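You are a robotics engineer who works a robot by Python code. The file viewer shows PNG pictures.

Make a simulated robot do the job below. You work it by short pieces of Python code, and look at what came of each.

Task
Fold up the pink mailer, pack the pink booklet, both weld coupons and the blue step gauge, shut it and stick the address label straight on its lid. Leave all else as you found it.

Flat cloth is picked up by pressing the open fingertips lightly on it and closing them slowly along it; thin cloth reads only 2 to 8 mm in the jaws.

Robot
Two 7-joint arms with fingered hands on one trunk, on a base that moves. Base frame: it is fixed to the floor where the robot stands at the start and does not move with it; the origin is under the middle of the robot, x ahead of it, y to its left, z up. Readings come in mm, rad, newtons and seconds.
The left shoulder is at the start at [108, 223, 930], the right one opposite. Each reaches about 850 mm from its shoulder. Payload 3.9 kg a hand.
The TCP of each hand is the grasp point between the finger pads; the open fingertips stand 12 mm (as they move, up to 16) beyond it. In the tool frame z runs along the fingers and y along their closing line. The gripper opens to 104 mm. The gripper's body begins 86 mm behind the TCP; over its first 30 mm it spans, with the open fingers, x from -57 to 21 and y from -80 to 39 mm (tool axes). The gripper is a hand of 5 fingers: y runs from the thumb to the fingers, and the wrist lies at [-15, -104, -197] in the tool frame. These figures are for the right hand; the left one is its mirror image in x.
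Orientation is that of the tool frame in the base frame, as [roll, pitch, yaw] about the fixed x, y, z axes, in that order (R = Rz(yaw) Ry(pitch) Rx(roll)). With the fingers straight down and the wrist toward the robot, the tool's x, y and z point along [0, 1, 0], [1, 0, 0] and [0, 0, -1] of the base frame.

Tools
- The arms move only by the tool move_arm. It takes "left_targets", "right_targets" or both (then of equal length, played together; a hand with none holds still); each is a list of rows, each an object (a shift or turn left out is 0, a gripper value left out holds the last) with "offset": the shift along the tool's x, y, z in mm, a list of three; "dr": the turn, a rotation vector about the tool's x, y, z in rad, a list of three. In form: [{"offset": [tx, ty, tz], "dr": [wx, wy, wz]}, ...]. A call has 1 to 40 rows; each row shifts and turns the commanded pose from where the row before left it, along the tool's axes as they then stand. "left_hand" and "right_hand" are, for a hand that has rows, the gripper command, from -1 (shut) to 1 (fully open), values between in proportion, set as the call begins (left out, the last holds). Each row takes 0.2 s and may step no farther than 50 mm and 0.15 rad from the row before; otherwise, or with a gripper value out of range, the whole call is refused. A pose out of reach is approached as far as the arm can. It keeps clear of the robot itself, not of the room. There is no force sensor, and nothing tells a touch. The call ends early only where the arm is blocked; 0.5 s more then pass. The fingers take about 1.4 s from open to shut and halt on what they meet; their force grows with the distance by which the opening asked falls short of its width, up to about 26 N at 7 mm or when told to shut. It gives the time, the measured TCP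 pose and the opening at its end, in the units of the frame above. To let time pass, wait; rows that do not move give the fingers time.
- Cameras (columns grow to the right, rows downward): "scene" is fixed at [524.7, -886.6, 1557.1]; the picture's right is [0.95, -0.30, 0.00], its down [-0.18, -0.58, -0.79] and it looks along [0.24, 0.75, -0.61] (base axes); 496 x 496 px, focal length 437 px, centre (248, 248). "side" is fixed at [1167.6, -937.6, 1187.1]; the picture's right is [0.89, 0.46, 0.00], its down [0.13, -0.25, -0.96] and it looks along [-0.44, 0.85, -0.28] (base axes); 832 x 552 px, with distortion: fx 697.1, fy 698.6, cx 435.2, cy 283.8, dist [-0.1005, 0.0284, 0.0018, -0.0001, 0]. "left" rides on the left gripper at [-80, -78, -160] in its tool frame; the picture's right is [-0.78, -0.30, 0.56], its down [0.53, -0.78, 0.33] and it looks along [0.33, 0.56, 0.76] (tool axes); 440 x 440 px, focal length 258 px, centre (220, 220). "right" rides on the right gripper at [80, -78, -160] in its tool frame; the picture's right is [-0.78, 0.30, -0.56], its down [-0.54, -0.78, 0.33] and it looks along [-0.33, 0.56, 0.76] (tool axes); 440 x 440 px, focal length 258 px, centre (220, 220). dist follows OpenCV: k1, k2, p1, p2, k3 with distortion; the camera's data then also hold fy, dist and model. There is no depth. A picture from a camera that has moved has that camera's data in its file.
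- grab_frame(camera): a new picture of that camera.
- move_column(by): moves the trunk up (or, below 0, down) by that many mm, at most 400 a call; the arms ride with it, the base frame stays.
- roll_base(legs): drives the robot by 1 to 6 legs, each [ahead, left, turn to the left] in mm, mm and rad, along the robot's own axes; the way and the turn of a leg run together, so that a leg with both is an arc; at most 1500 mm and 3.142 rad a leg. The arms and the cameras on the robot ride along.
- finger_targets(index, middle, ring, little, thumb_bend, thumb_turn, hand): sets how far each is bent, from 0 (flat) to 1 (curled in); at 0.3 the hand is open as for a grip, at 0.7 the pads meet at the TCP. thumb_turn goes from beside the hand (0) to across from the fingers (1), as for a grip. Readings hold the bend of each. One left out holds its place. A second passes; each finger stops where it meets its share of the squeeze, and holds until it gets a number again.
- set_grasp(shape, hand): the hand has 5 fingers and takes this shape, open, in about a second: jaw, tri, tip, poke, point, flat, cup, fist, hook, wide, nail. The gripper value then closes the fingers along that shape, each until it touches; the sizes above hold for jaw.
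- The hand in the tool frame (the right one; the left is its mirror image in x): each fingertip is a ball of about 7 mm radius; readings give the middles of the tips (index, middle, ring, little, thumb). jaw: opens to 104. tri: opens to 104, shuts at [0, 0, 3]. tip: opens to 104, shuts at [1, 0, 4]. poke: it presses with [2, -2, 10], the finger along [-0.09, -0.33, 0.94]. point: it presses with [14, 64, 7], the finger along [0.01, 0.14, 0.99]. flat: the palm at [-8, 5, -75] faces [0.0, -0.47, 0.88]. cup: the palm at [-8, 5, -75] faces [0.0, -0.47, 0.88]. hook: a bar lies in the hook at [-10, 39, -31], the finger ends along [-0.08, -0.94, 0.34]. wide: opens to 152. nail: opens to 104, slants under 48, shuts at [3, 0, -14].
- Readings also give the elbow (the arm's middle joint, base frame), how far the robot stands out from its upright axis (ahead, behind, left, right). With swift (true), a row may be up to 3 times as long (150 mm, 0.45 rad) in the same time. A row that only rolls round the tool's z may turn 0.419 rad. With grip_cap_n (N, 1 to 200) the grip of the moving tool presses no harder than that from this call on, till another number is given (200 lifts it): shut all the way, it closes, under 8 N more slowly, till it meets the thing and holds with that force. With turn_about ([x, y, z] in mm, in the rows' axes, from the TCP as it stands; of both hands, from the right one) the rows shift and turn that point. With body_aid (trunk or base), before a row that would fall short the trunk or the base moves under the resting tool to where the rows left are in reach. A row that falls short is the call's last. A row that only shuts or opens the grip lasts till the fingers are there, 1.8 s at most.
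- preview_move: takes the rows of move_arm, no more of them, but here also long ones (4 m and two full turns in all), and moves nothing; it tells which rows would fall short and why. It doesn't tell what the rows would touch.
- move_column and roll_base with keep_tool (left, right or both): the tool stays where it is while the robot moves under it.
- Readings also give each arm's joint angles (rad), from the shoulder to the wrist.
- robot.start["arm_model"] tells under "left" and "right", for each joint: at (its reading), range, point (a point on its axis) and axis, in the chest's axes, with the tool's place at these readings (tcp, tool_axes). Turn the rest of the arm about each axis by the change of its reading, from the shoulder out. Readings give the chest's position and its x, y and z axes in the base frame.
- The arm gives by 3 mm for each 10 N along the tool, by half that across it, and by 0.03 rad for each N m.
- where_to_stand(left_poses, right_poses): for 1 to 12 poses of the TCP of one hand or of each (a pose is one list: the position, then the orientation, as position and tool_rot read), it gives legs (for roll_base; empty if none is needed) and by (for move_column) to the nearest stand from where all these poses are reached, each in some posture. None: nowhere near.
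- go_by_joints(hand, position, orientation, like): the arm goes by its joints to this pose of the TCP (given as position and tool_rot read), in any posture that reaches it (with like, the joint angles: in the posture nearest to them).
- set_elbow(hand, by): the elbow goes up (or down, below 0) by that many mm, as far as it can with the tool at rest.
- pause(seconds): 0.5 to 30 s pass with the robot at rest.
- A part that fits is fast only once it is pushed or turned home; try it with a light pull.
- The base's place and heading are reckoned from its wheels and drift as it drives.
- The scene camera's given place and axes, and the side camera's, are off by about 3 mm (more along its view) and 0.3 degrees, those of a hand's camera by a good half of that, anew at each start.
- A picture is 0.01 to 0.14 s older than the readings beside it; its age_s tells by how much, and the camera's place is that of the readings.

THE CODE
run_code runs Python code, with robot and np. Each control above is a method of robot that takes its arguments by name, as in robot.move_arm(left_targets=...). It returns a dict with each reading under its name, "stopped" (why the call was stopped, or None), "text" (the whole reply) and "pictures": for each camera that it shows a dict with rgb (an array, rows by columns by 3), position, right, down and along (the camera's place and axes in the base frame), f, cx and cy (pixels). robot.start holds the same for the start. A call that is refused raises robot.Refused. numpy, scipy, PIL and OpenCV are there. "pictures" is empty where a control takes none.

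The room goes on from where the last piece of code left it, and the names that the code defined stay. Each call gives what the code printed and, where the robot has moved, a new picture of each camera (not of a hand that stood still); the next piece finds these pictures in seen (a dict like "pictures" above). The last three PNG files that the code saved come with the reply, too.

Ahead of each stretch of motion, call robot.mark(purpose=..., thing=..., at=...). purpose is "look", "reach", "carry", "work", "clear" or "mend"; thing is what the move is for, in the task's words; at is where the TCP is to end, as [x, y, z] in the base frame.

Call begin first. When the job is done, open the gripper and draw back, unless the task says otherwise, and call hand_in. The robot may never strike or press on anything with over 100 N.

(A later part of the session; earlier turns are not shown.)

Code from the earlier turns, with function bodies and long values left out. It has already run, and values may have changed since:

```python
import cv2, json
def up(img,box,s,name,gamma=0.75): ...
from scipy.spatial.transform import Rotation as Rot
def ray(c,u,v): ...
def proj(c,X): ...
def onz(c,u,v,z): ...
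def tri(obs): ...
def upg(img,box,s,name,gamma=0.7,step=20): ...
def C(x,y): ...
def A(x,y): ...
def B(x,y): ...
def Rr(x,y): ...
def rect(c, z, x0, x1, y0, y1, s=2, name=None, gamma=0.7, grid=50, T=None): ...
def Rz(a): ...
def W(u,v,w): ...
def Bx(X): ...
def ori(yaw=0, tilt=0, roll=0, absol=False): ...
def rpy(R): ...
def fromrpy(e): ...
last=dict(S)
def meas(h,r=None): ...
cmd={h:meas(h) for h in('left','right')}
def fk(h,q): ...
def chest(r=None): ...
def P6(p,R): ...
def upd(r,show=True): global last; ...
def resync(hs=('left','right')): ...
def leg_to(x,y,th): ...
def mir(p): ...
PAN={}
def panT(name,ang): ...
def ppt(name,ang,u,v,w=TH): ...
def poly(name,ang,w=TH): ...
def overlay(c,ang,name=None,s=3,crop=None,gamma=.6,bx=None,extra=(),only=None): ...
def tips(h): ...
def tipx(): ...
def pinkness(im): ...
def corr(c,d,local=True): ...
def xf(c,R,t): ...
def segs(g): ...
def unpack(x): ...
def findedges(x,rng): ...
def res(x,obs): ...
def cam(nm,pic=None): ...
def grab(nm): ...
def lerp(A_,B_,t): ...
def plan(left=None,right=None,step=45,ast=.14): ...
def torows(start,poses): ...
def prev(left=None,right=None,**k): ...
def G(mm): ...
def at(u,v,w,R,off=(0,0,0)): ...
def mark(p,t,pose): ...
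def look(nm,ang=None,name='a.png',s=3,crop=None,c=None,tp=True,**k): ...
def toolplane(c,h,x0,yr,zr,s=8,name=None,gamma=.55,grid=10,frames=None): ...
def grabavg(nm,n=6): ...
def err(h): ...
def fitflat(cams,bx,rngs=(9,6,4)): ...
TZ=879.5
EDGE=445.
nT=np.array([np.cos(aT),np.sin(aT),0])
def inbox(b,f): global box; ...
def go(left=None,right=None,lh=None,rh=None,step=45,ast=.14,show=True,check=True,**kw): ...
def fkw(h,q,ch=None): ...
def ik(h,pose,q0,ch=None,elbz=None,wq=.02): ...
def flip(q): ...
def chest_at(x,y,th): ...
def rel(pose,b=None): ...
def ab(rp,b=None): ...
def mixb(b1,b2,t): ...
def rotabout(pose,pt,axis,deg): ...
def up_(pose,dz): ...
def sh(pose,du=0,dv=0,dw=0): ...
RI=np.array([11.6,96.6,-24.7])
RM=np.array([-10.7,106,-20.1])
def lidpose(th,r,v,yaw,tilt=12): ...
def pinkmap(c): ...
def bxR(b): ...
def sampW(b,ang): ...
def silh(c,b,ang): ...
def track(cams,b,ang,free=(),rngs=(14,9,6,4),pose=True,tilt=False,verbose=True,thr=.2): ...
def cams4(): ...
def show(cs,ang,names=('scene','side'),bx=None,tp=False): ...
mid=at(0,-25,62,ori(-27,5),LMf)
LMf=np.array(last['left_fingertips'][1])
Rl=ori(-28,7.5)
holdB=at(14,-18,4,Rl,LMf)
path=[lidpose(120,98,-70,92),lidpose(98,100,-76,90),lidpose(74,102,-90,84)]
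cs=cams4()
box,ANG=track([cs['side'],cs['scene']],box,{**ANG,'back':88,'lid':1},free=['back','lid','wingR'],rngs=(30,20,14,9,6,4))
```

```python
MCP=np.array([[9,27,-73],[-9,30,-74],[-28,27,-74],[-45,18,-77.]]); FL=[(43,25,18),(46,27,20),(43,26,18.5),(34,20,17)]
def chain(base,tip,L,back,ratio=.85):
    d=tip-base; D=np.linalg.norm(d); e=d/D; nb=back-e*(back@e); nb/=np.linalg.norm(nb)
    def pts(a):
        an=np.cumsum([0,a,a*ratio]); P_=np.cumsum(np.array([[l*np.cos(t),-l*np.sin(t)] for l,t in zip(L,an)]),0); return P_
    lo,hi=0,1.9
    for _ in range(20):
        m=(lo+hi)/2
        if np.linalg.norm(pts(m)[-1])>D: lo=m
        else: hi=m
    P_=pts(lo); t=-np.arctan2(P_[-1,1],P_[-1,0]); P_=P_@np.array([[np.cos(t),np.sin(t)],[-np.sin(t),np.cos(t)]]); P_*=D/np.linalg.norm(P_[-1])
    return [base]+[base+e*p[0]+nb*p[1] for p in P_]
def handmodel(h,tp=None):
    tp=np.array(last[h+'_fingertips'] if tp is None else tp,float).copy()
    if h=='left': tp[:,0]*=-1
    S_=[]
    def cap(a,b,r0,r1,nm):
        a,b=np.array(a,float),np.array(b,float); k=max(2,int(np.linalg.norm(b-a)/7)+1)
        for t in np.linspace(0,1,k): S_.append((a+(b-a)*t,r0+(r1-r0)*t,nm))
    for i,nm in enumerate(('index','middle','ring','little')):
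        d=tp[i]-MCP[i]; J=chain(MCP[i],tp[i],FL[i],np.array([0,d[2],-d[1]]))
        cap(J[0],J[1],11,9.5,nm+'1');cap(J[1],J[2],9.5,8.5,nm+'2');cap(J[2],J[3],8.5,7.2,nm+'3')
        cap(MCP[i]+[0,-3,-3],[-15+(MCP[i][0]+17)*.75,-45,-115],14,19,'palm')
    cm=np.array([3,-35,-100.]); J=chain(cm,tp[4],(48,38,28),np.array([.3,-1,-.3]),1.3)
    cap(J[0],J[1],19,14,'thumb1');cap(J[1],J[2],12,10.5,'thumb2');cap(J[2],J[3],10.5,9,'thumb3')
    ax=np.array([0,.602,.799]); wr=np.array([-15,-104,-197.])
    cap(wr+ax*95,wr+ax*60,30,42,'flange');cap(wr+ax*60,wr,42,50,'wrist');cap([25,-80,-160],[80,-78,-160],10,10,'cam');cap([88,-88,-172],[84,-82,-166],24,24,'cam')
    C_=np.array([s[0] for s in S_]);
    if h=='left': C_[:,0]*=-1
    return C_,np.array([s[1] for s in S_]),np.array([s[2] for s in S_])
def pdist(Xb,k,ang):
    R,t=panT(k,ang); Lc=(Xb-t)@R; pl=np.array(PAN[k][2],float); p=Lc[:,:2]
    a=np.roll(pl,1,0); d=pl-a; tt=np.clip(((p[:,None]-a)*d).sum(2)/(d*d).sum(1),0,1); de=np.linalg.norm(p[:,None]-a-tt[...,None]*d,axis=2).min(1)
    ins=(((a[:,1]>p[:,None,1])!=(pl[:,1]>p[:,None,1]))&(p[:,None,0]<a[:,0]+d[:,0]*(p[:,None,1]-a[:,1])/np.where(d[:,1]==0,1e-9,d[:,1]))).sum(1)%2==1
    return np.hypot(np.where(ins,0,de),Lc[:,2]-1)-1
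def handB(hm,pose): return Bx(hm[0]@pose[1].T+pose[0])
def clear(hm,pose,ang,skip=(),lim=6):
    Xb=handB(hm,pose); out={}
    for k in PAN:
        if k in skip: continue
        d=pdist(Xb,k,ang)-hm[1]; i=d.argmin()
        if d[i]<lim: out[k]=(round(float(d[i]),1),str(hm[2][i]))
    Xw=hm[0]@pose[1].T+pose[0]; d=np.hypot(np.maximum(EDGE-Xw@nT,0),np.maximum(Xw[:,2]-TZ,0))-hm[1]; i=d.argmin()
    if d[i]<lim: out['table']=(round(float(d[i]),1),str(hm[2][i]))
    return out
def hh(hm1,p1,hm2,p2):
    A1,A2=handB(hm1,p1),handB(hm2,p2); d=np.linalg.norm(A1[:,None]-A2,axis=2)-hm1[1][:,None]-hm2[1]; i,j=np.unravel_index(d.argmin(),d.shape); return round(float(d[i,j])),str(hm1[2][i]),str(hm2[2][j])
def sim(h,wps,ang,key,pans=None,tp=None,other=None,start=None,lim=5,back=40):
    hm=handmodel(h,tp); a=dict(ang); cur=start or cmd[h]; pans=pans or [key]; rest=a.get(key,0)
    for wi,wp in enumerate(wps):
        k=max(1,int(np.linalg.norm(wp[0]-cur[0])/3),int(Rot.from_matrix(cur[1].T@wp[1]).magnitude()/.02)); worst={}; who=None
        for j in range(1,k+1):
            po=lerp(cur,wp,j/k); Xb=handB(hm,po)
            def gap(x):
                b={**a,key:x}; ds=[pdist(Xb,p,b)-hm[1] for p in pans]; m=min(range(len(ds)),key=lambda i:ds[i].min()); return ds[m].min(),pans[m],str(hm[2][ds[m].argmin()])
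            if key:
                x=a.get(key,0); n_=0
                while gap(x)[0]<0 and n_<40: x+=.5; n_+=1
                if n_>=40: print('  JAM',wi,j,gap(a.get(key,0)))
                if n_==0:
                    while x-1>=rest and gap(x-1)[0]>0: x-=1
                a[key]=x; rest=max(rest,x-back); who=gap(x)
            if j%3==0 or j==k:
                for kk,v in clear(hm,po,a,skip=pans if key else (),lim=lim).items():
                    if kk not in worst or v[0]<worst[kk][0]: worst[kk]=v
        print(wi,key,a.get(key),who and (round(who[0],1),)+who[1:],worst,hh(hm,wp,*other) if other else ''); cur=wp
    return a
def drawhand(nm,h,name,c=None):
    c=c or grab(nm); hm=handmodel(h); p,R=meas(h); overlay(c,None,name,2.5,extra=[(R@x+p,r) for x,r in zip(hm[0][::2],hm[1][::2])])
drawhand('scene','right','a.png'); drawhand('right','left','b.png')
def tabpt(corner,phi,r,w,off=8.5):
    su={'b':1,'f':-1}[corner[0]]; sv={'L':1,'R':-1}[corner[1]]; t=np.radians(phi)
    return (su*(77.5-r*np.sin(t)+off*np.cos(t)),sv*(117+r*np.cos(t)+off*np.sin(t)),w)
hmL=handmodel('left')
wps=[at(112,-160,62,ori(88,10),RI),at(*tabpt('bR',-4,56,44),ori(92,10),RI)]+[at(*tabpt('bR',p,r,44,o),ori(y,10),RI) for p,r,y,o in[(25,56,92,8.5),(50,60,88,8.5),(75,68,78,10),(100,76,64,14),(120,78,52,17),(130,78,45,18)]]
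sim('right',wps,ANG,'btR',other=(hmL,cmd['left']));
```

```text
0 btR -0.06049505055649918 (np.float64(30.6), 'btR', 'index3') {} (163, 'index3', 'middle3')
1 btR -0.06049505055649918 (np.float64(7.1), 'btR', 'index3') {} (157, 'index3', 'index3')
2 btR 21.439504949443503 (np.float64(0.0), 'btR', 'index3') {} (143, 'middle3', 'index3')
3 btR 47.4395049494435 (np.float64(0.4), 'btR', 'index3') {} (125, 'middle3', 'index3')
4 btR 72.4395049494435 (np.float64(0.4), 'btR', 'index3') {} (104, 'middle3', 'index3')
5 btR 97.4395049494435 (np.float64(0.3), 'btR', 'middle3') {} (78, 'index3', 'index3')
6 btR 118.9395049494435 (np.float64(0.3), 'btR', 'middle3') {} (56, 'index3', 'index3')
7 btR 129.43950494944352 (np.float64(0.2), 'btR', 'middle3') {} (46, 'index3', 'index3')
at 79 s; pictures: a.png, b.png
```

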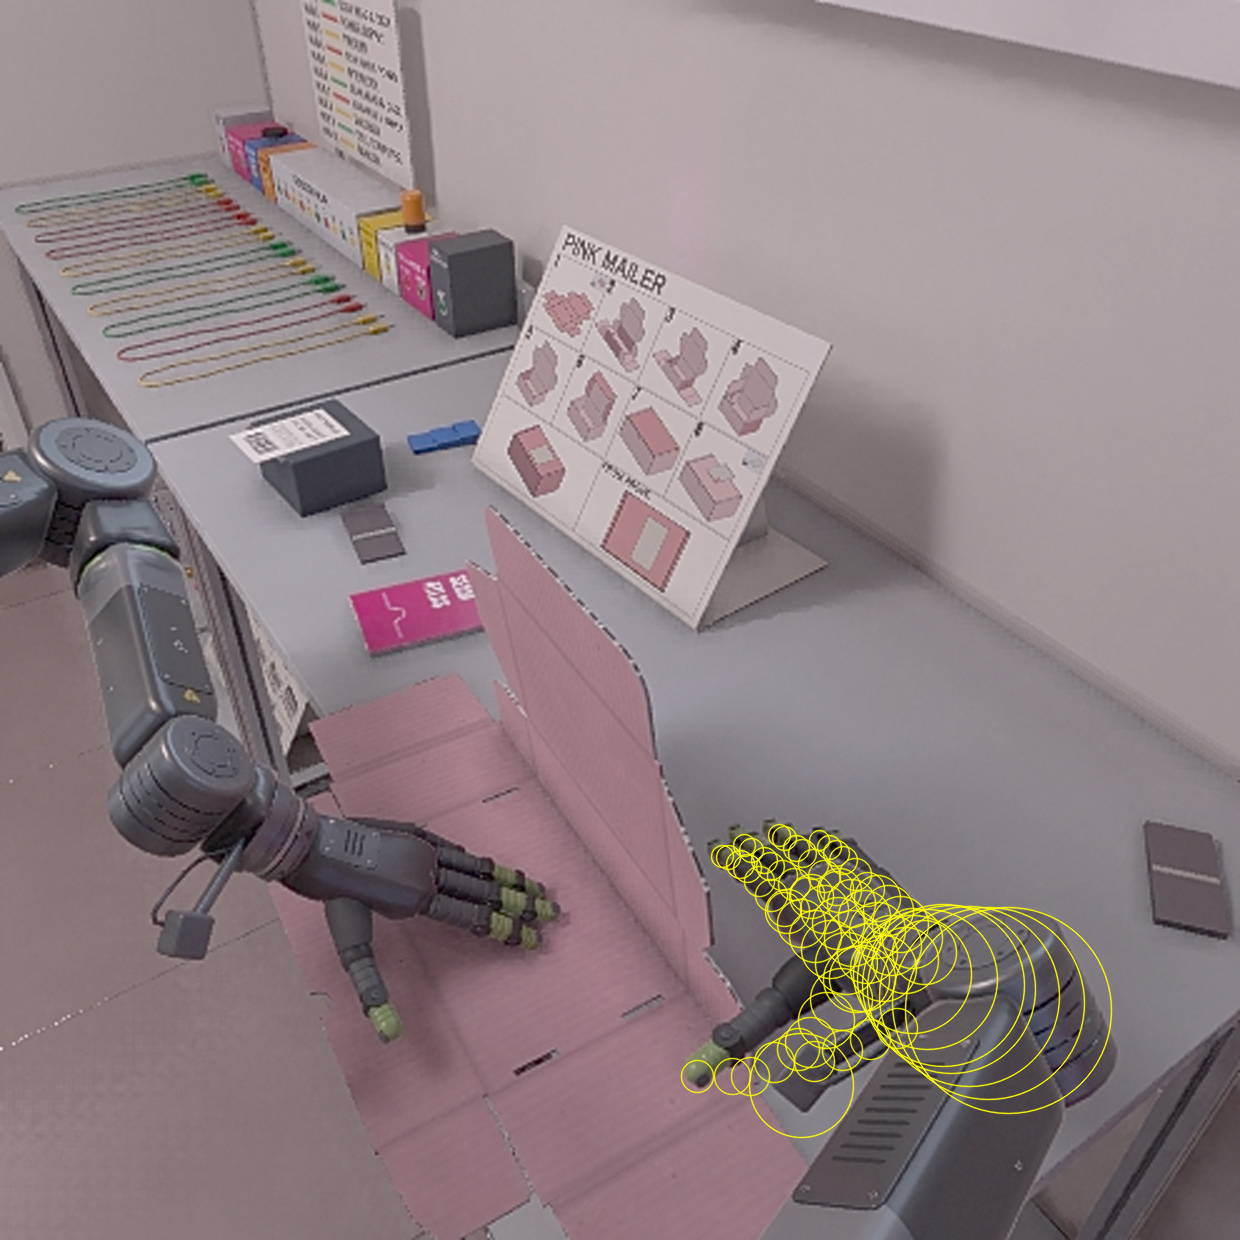

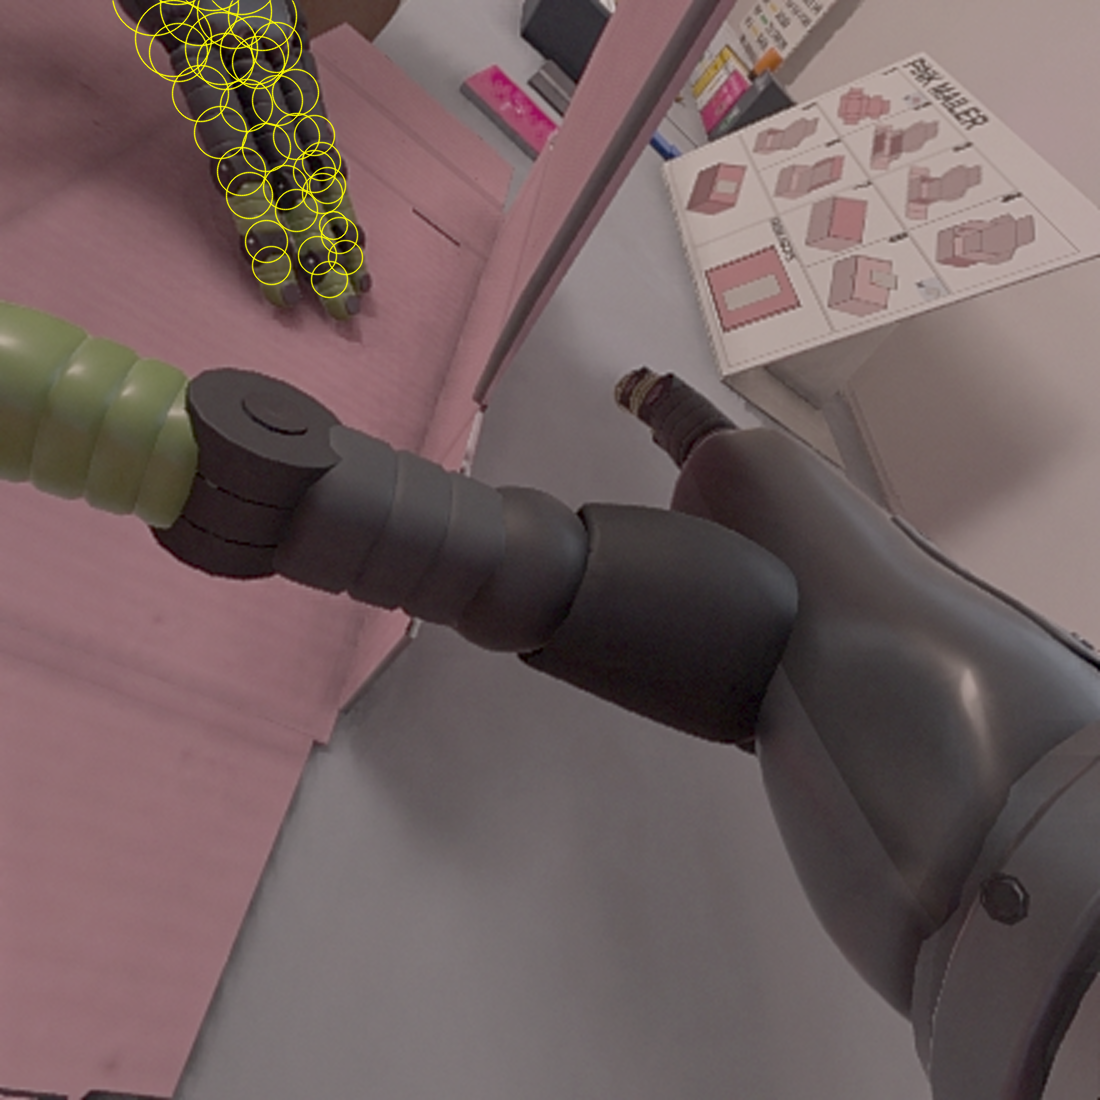

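```python
import inspect
_hm=handmodel
def handmodel(h,tp=None):
    tp=np.array(last[h+'_fingertips'] if tp is None else tp,float).copy()
    if h=='left': tp[:,0]*=-1
    S_=[]
    def cap(a,b,r0,r1,nm):
        a,b=np.array(a,float),np.array(b,float); k=max(2,int(np.linalg.norm(b-a)/7)+1)
        for t in np.linspace(0,1,k): S_.append((a+(b-a)*t,r0+(r1-r0)*t,nm))
    for i,nm in enumerate(('index','middle','ring','little')):
        d=tp[i]-MCP[i]; J=chain(MCP[i],tp[i],FL[i],np.array([0,d[2],-d[1]]))
        cap(J[0],J[1],11,9.5,nm+'1');cap(J[1],J[2],9.5,8.5,nm+'2');cap(J[2],J[3],8.5,7.2,nm+'3')
        cap(MCP[i]+[0,-3,-3],[-15+(MCP[i][0]+17)*.75,-45,-115],14,19,'palm')
    cm=np.array([0,-22,-94.]); D=np.linalg.norm(tp[4]-cm); k=min(1,max(D,100)/114) if D>100 else .88
    J=chain(cm,tp[4],np.array((48,38,28))*k,np.array([.3,-1,-.3]),1.3)
    cap(J[0],J[1],19,15,'thumb1');cap(J[1],J[2],12,10.5,'thumb2');cap(J[2],J[3],10.5,9,'thumb3')
    ax=np.array([0,.602,.799]); wr=np.array([-15,-104,-197.])
    cap(wr+ax*95,wr+ax*60,30,42,'flange');cap(wr+ax*60,wr,42,50,'wrist');cap([25,-80,-160],[80,-78,-160],10,10,'cam');cap([88,-88,-172],[84,-82,-166],24,24,'cam')
    C_=np.array([s[0] for s in S_])
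    if h=='left': C_[:,0]*=-1
    return C_,np.array([s[1] for s in S_]),np.array([s[2] for s in S_])
wps=[at(112,-160,62,ori(88,10),RI),at(*tabpt('bR',-2,56,44),ori(92,10),RI)]+[at(*tabpt('bR',p,r,44,o),ori(y,10),RI) for p,r,y,o in[(25,56,92,8.5),(50,60,88,8.5),(75,68,78,10),(100,76,64,14),(120,78,52,17),(133,78,45,18)]]
mark('work','pink mailer',wps[-1])
go(right=wps,step=[35,25]+[16]*6)
cs=cams4(); box,ANG=track([cs['side'],cs['scene']],box,{**ANG,'btR':131},free=['back','lid','wingR'])
show(cs,ANG,('scene','left','right'))
```

```text
t 83.8 stopped: None
left box [-79.8  17.1 -26.6] err(box) [-0.3 -0.9  2.3] rot 1.2 w 112.1 q [ 1.31  0.62 -1.82  2.21  0.32 -1.16  1.42] elb [ 340.  -36. 1096.]
right box [ -48.9 -149.2    2.2] err(box) [-1.1  0.2 -0.7] rot 0.2 w 168.6 q [ 1.43  1.08 -1.83  2.17  0.74 -0.56  0.72] elb [ 461. -935. 1150.]
track n 186 med 0.33 pose [ 570.9 -351.2   -5.9] tilt  {'back': (95.5, 0.4), 'lid': (1.3, 0.6), 'wingR': (10.9, 25.0)}
at 84 s; pictures: scene, right, side, a.png, b.png, c.png
```

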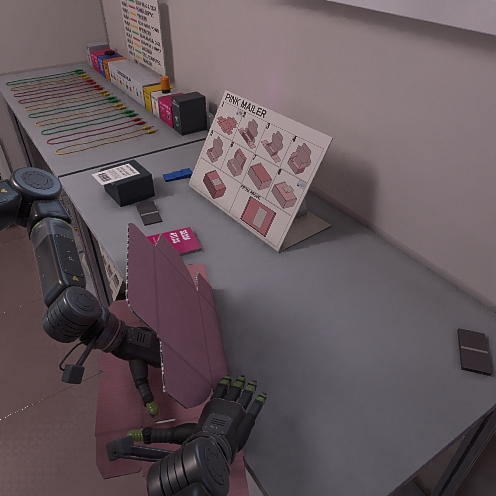

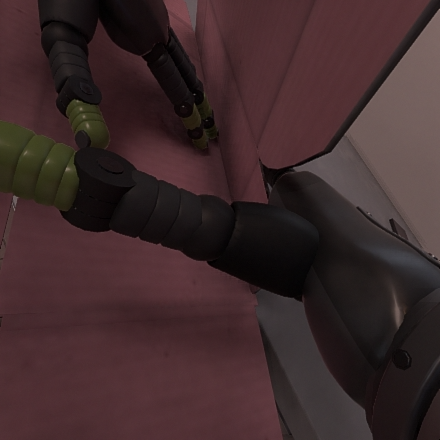

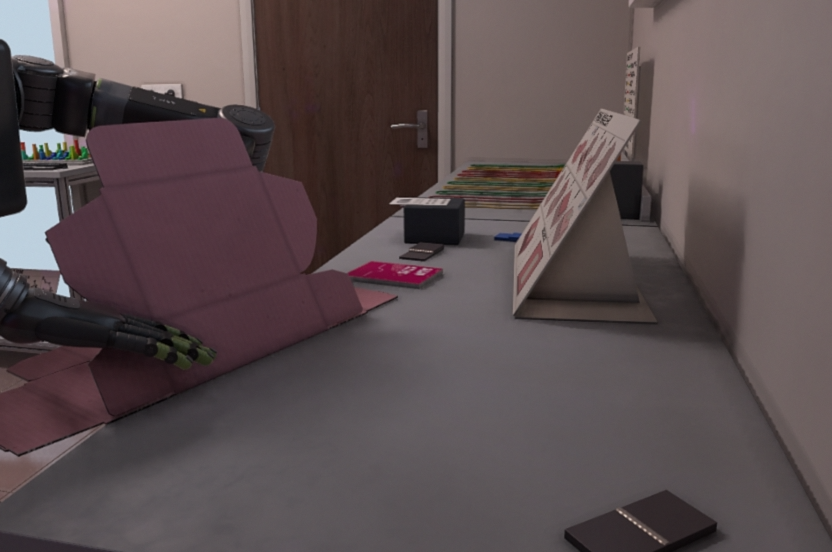

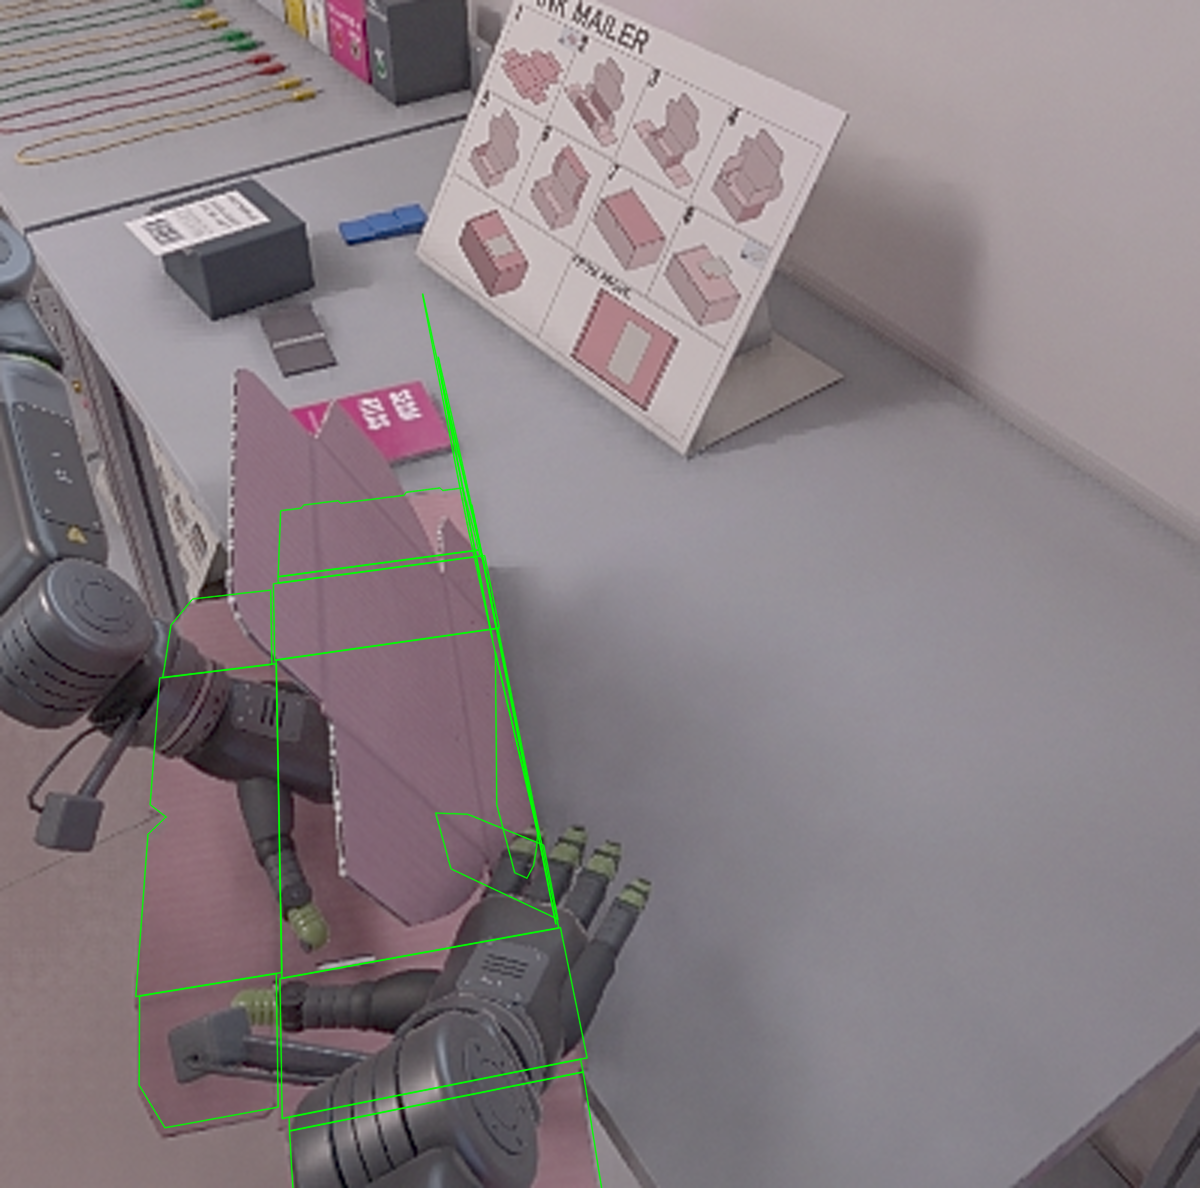

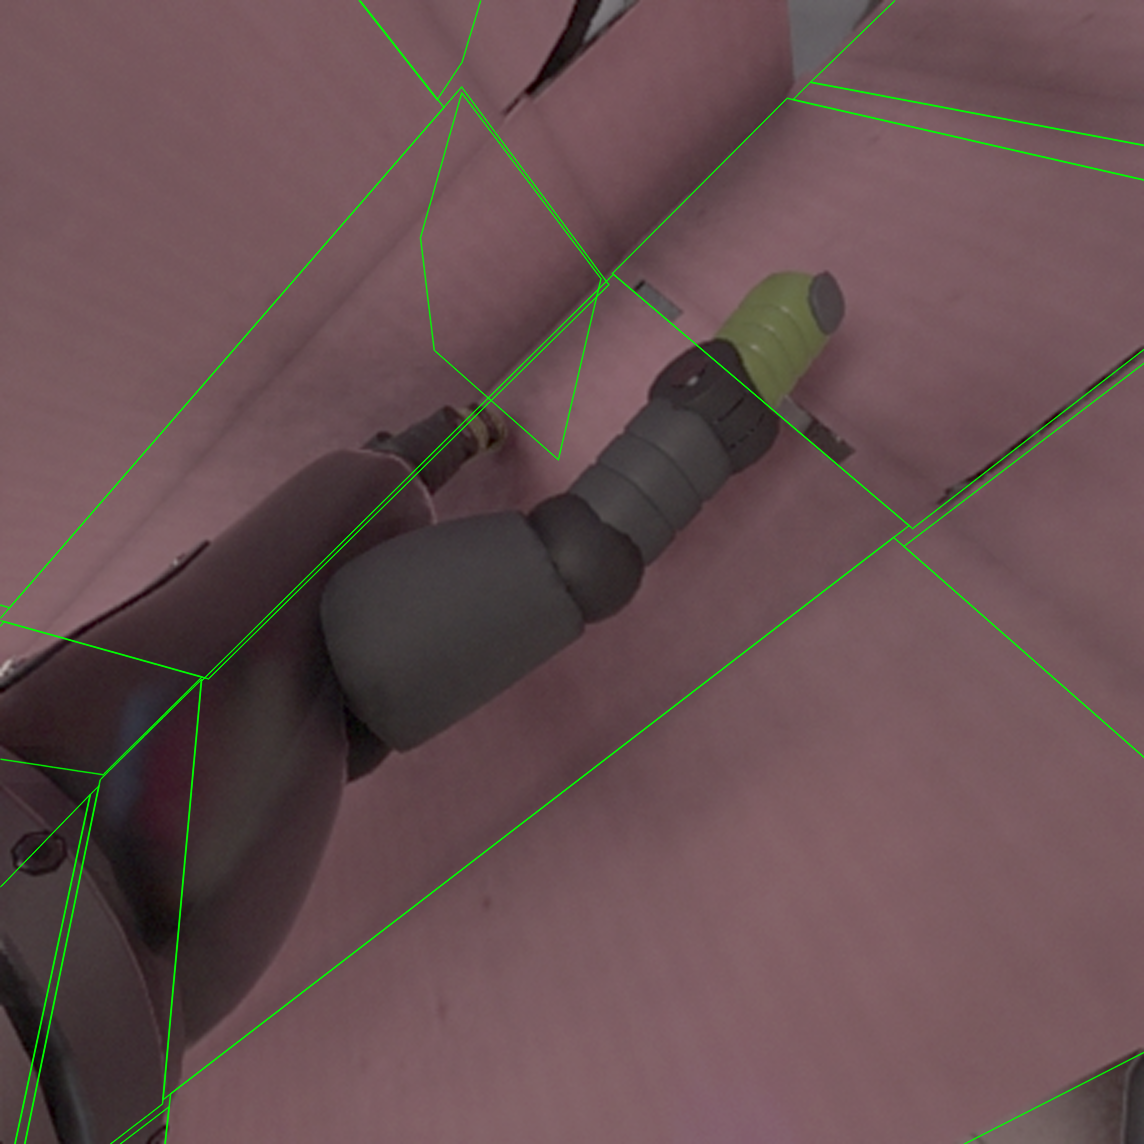

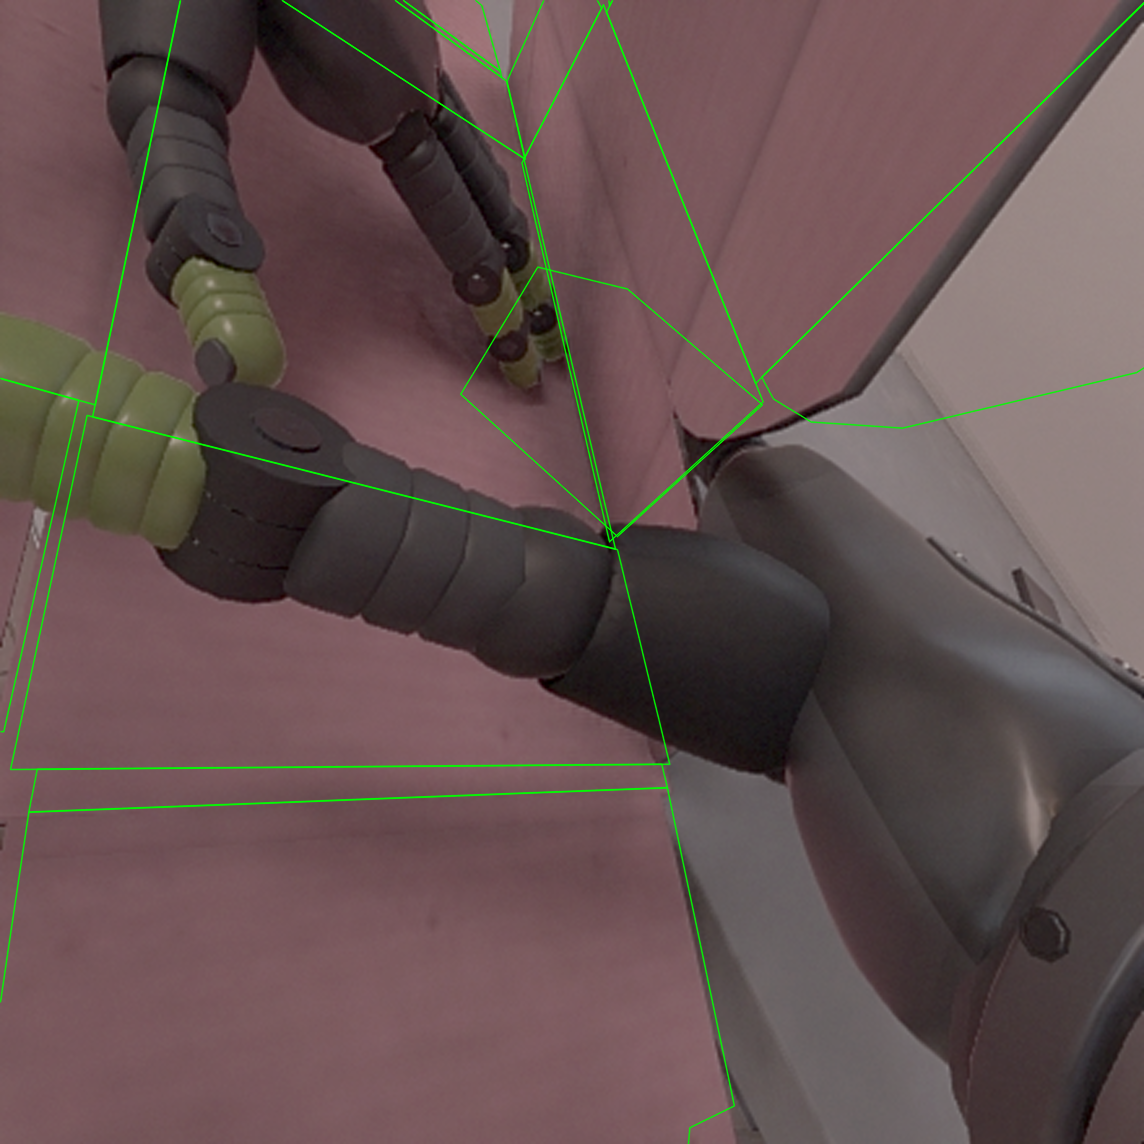

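```python
cs=cams4(); box,ANG=track([cs['side'],cs['scene']],box,{**ANG,'back':118,'btR':5,'wingR':20},free=['back','lid','wingR','btR','front','outR'],rngs=(25,14,9,6,4),tilt=True)
print(Bx(tips('left')).round(1)); print(Bx(tips('right')).round(1))
def edge_u(v): 
    e=Rz(box['a']); return (EDGE-(box['o']+e@[0,v,0])@nT)/(e[:,0]@nT)
print([ (v,round(edge_u(v))) for v in(-280,-200,-120,0,120,200,280)])
def com(ang):
    m=0;s=np.zeros(3)
    for k in PAN:
        pl=np.array(PAN[k][2],np.float32); M=cv2.moments(pl); a=abs(M['m00']); c=ppt(k,ang,M['m10']/M['m00'],M['m01']/M['m00']); m+=a; s+=a*c
    return s/m,m
print(com(ANG),com({'back':100}),com({'back':92,'front':90}))
show(cs,ANG,('scene','side','right'),tp=True)
```

```text
track n 173 med 0.23 pose [ 570.7 -354.9   -6.1] tilt [0.9 0.3 0.8] {'back': (118.1, 1.3), 'lid': (0.5, 1.7), 'wingR': (8.4, 1.9), 'btR': (5.0, 25.0), 'front': (0.9, 3.1), 'outR': (1.9, 0.5)}
[[  44.8  -49.4    6. ]
 [  61.7  -24.9    7.1]
 [  53.6   -8.8    7.3]
 [  28.3   12.     8. ]
 [ -53.7 -121.7   39.2]]
[[  71.9  -88.5   42.3]
 [  94.1  -88.8   37. ]
 [ 112.6 -106.    42.1]
 [ 120.5 -137.3   50.9]
 [ -81.7 -182.2   81.1]]
[(-280, 107), (-200, 74), (-120, 42), (0, -6), (120, -55), (200, -87), (280, -120)]
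(array([-1.07098892e+01,  3.14973640e-02,  5.49278813e+01]), 206338.19982147217) (array([7.66795399e+00, 6.20616319e-15, 6.11121694e+01]), 206338.19982147217) (array([2.14011805e+01, 2.82098327e-15, 6.71216328e+01]), 206338.19982147217)
at 84 s; pictures: a.png, b.png, c.png
```

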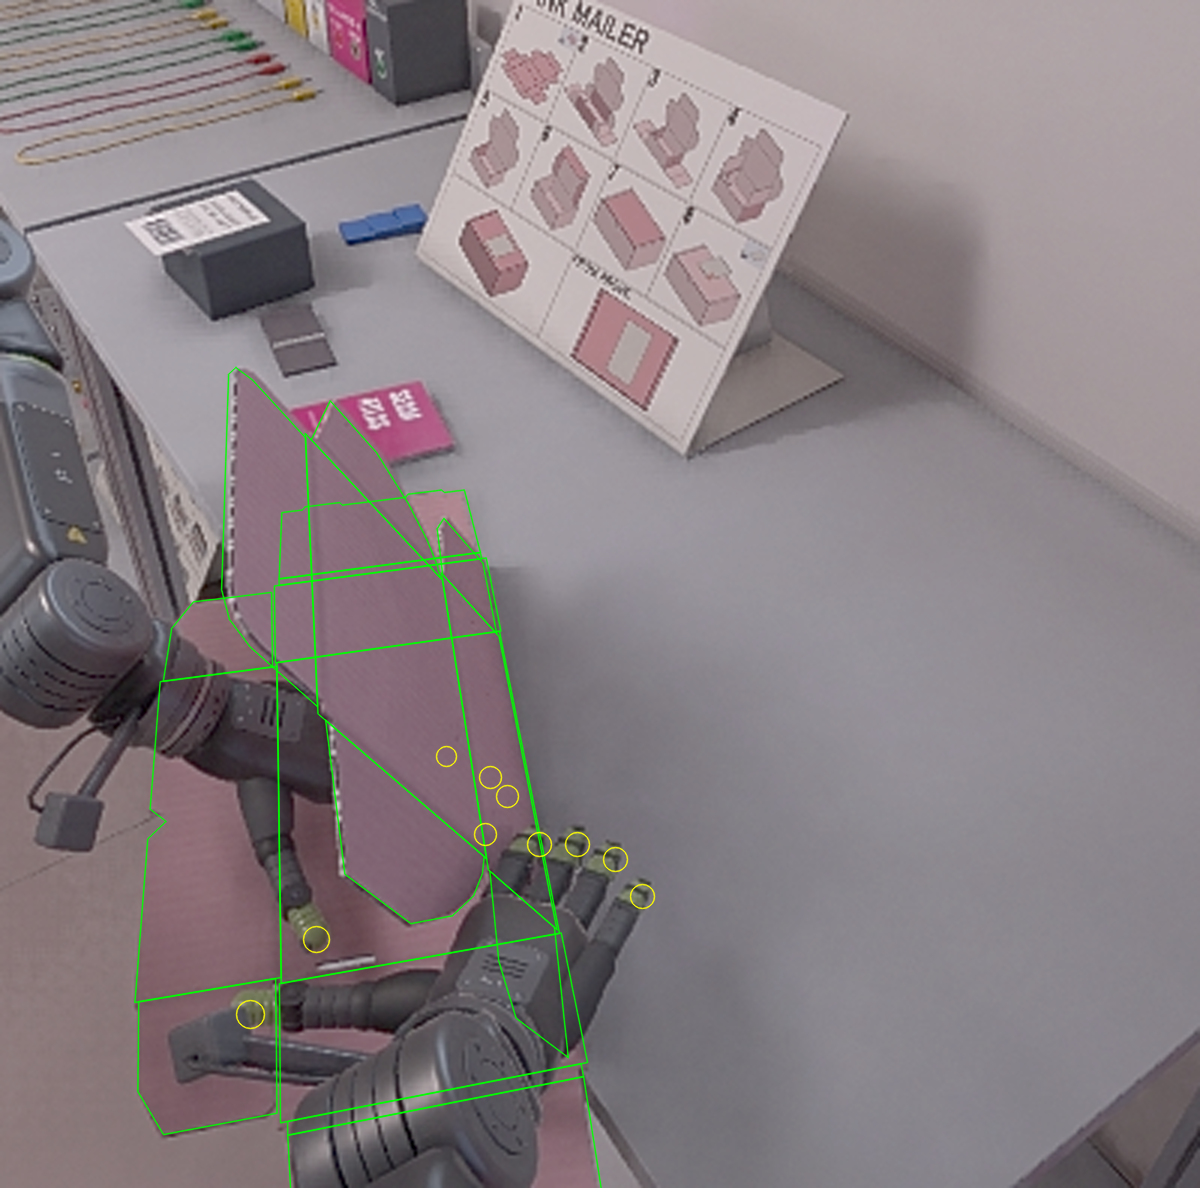

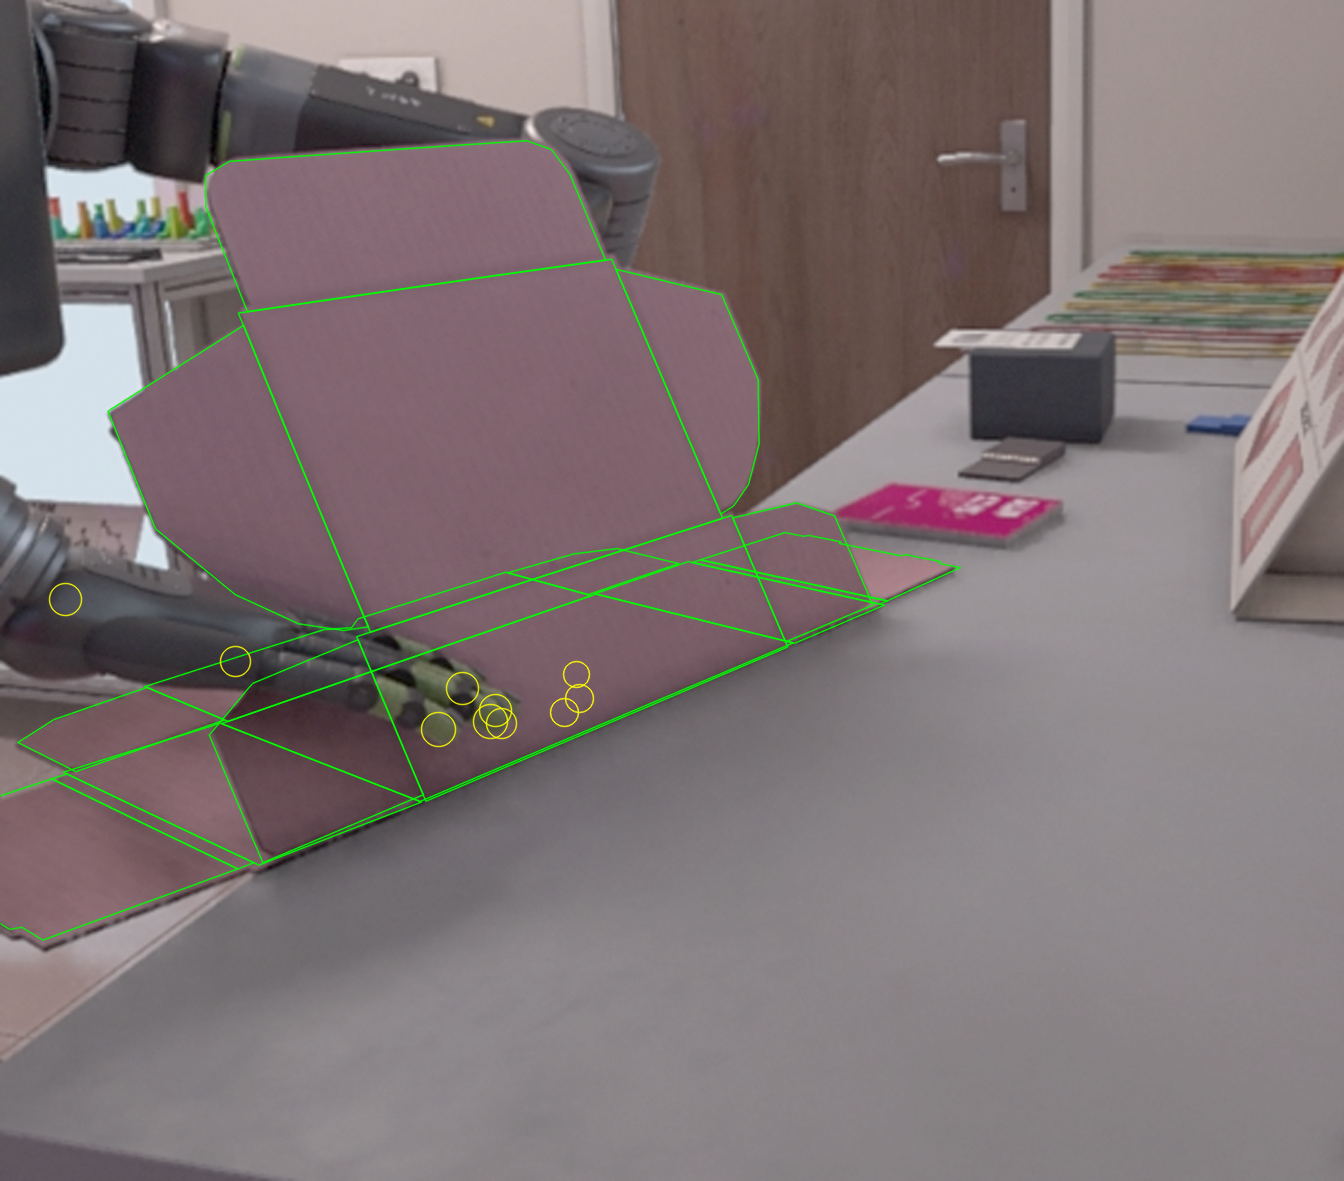

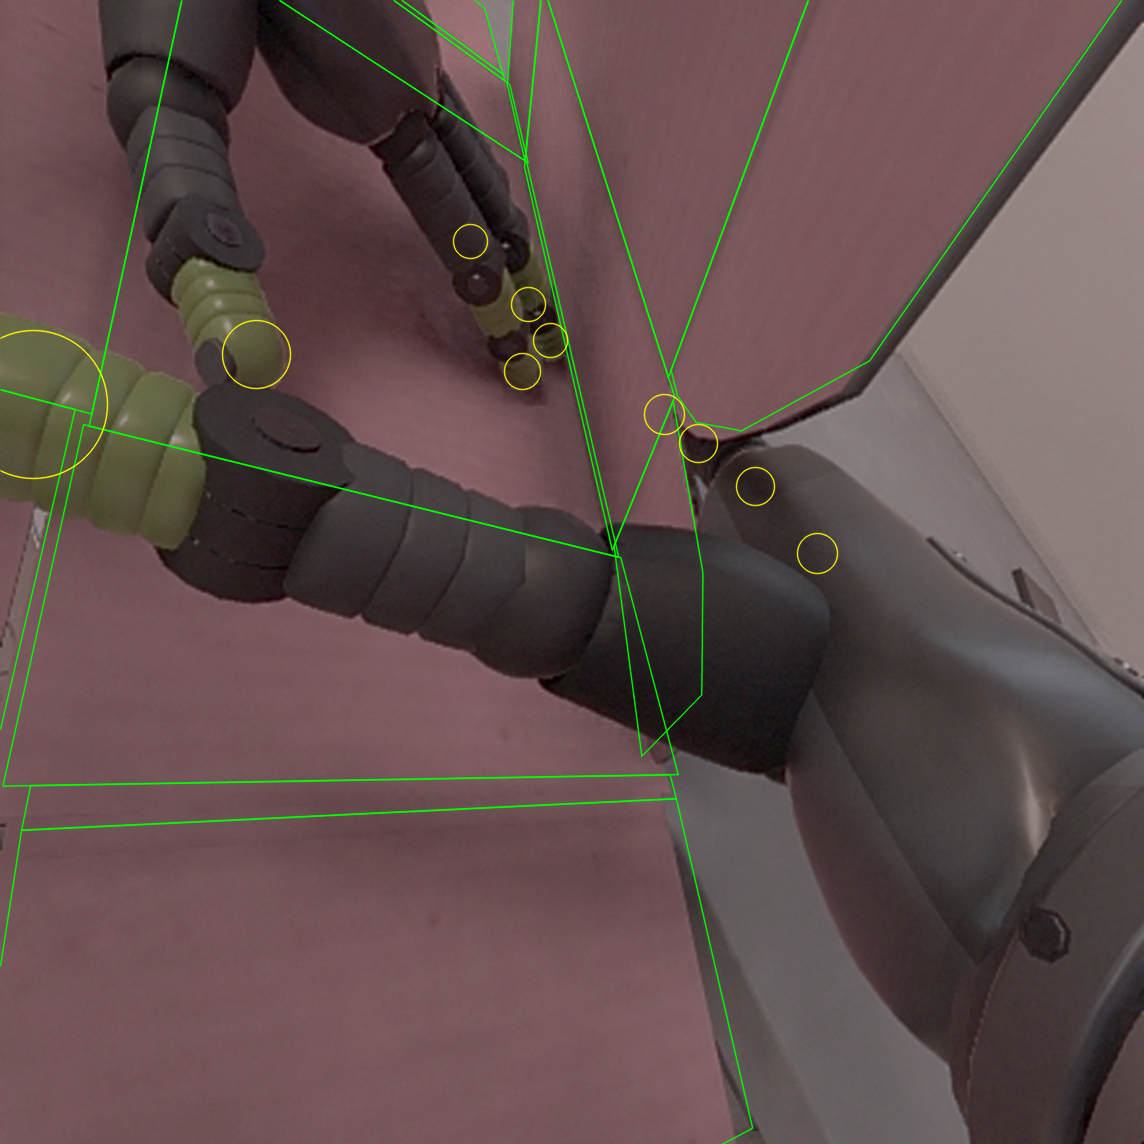

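```python
box={'o':np.array([570.7,-354.9,TZ]),'a':box['a']}
A1={**ANG,'back':97,'lid':2,'btR':0,'wingR':11,'outR':0,'front':0}
hmL=handmodel('left')
wps=[at(100,-112,42,ori(72,10),RI),at(104,-215,42,ori(80,10),RI),at(30,-222,36,ori(62,8),RI),at(28,-120,20,ori(42,6),RI),at(58,-96,13,ori(40,6),RM)]
sim('right',wps[1:],A1,None,other=(hmL,cmd['left']),start=wps[0],lim=10);
prev(right=wps);
print(clear(handmodel('right'),wps[0],A1,lim=10))
```

```text
0 None None None {'btR': (5.0, 'index1')} (167, 'index3', 'thumb3')
1 None None None {} (115, 'index3', 'thumb3')
2 None None None {'btR': (0.6, 'ring3'), 'outR': (4.6, 'middle3'), 'table': (6.6, 'middle3'), 'base': (7.8, 'middle3')} (38, 'index1', 'thumb3')
3 None None None {'base': (1.2, 'middle3'), 'btR': (1.1, 'ring3'), 'outR': (3.8, 'middle3'), 'table': (3.2, 'middle3'), 'back': (1.3, 'ring3')} (9, 'cam', 'cam')
12 rows: every row is in reach
right fingertips at the last pose, as now bent (base frame): [[597.0, -444.0, 895.0], [617.0, -456.0, 889.0], [623.0, -479.0, 895.0], [615.0, -511.0, 905.0], [419.0, -447.0, 945.0]]
{'btR': (2.5, 'index1')}
at 84 s; pictures: scene, side
```

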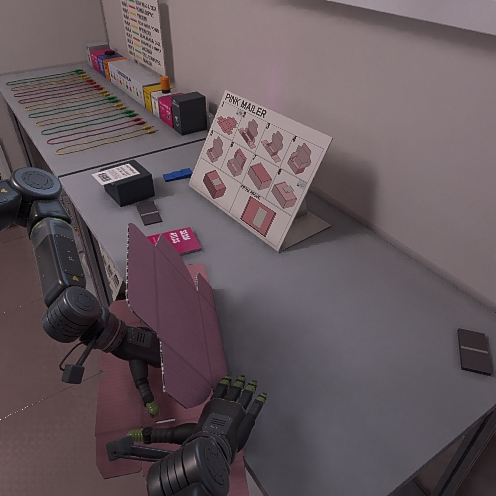

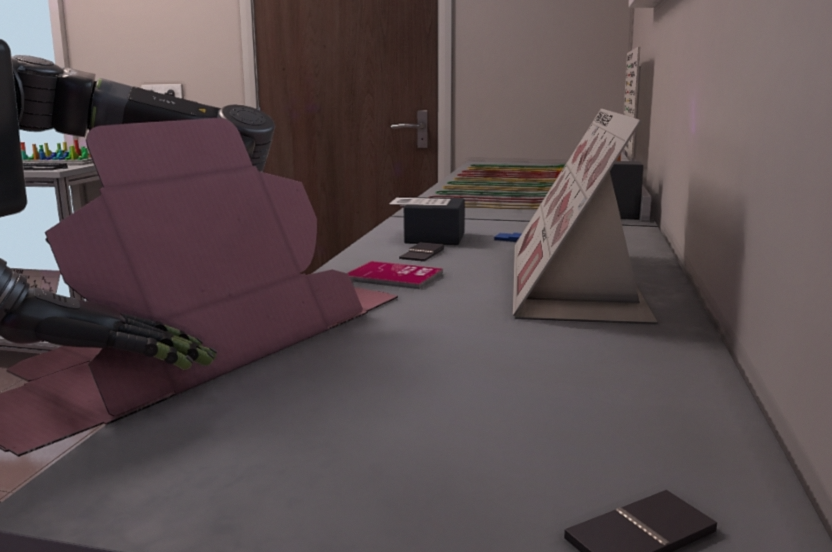

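```python
RRg=np.array([-33.5,98.0,-24.1])
wps=[at(104,-112,42,ori(74,10),RI),at(106,-218,42,ori(80,10),RI),at(22,-222,38,ori(64,8),RI),at(18,-115,26,ori(48,6),RI),at(60,-104,19,ori(46,6),RRg)]
sim('right',wps[1:],A1,None,other=(hmL,cmd['left']),start=wps[0],lim=10);
mark('mend','pink mailer',wps[-1])
go(right=wps[:2],step=[14,35],show=False)
cs=cams4(); box,ANG=track([cs['side'],cs['scene']],box,A1,free=['back','lid','wingR','btR'],rngs=(20,14,9,6,4))
if abs(ANG['back']-97)<6:
    wps=[at(22,-222,38,ori(64,8),RI),at(18,-115,26,ori(48,6),RI),at(60,-104,19,ori(46,6),RRg)]
    go(right=wps,step=[35,35,20])
    cs=cams4(); box,ANG=track([cs['side'],cs['scene']],box,ANG,free=['back','lid'])
print(Bx(tips('left')).round(1)); print(Bx(tips('right')).round(1))
show(cs,ANG,('scene','side','right'),tp=True)
```

```text
0 None None None {} (170, 'index3', 'thumb3')
1 None None None {} (110, 'index3', 'thumb3')
2 None None None {'btR': (7.1, 'ring3')} (35, 'index1', 'thumb3')
3 None None None {'base': (4.1, 'middle3'), 'table': (6.1, 'middle3'), 'back': (7.0, 'ring3'), 'btR': (7.3, 'little3')} (14, 'index3', 'index2')
track n 258 med 0.66 pose [ 568.8 -351.2   -6.4] tilt  {'back': (92.0, 0.4), 'lid': (7.1, 0.6), 'wingR': (12.7, 3.0), 'btR': (1.2, 4.1)}
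t 88.9 stopped: None
left box [-40.2 -29.6 -27.5] err(box) [-1.7 -0.3  1.4] rot 0.6 w 111.6 q [ 1.31  0.61 -1.83  2.2   0.32 -1.16  1.42] elb [ 339.  -44. 1100.]
right box [ -31.2 -148.9  -16.8] err(box) [-1.1  0.2 -1.6] rot 0.4 w 168.6 q [ 1.28  0.84 -1.81  2.38  0.32 -1.18  1.37] elb [ 498. -876. 1106.]
track n 220 med 0.51 pose [ 568.1 -351.9   -6.4] tilt  {'back': (91.6, 0.5), 'lid': (7.1, 0.7)}
[[  50.2  -52.4   10.4]
 [  65.4  -33.4   10.3]
 [  57.6  -10.9   11. ]
 [  29.3   13.5    9.1]
 [ -50.8 -124.4   38.9]]
[[  25.7  -72.3   18.3]
 [  47.1  -81.4   11.7]
 [  59.5 -103.1   17.6]
 [  57.9 -134.8   28.2]
 [-146.9 -113.    66.4]]
at 89 s; pictures: scene, right, side, a.png, b.png, c.png
```

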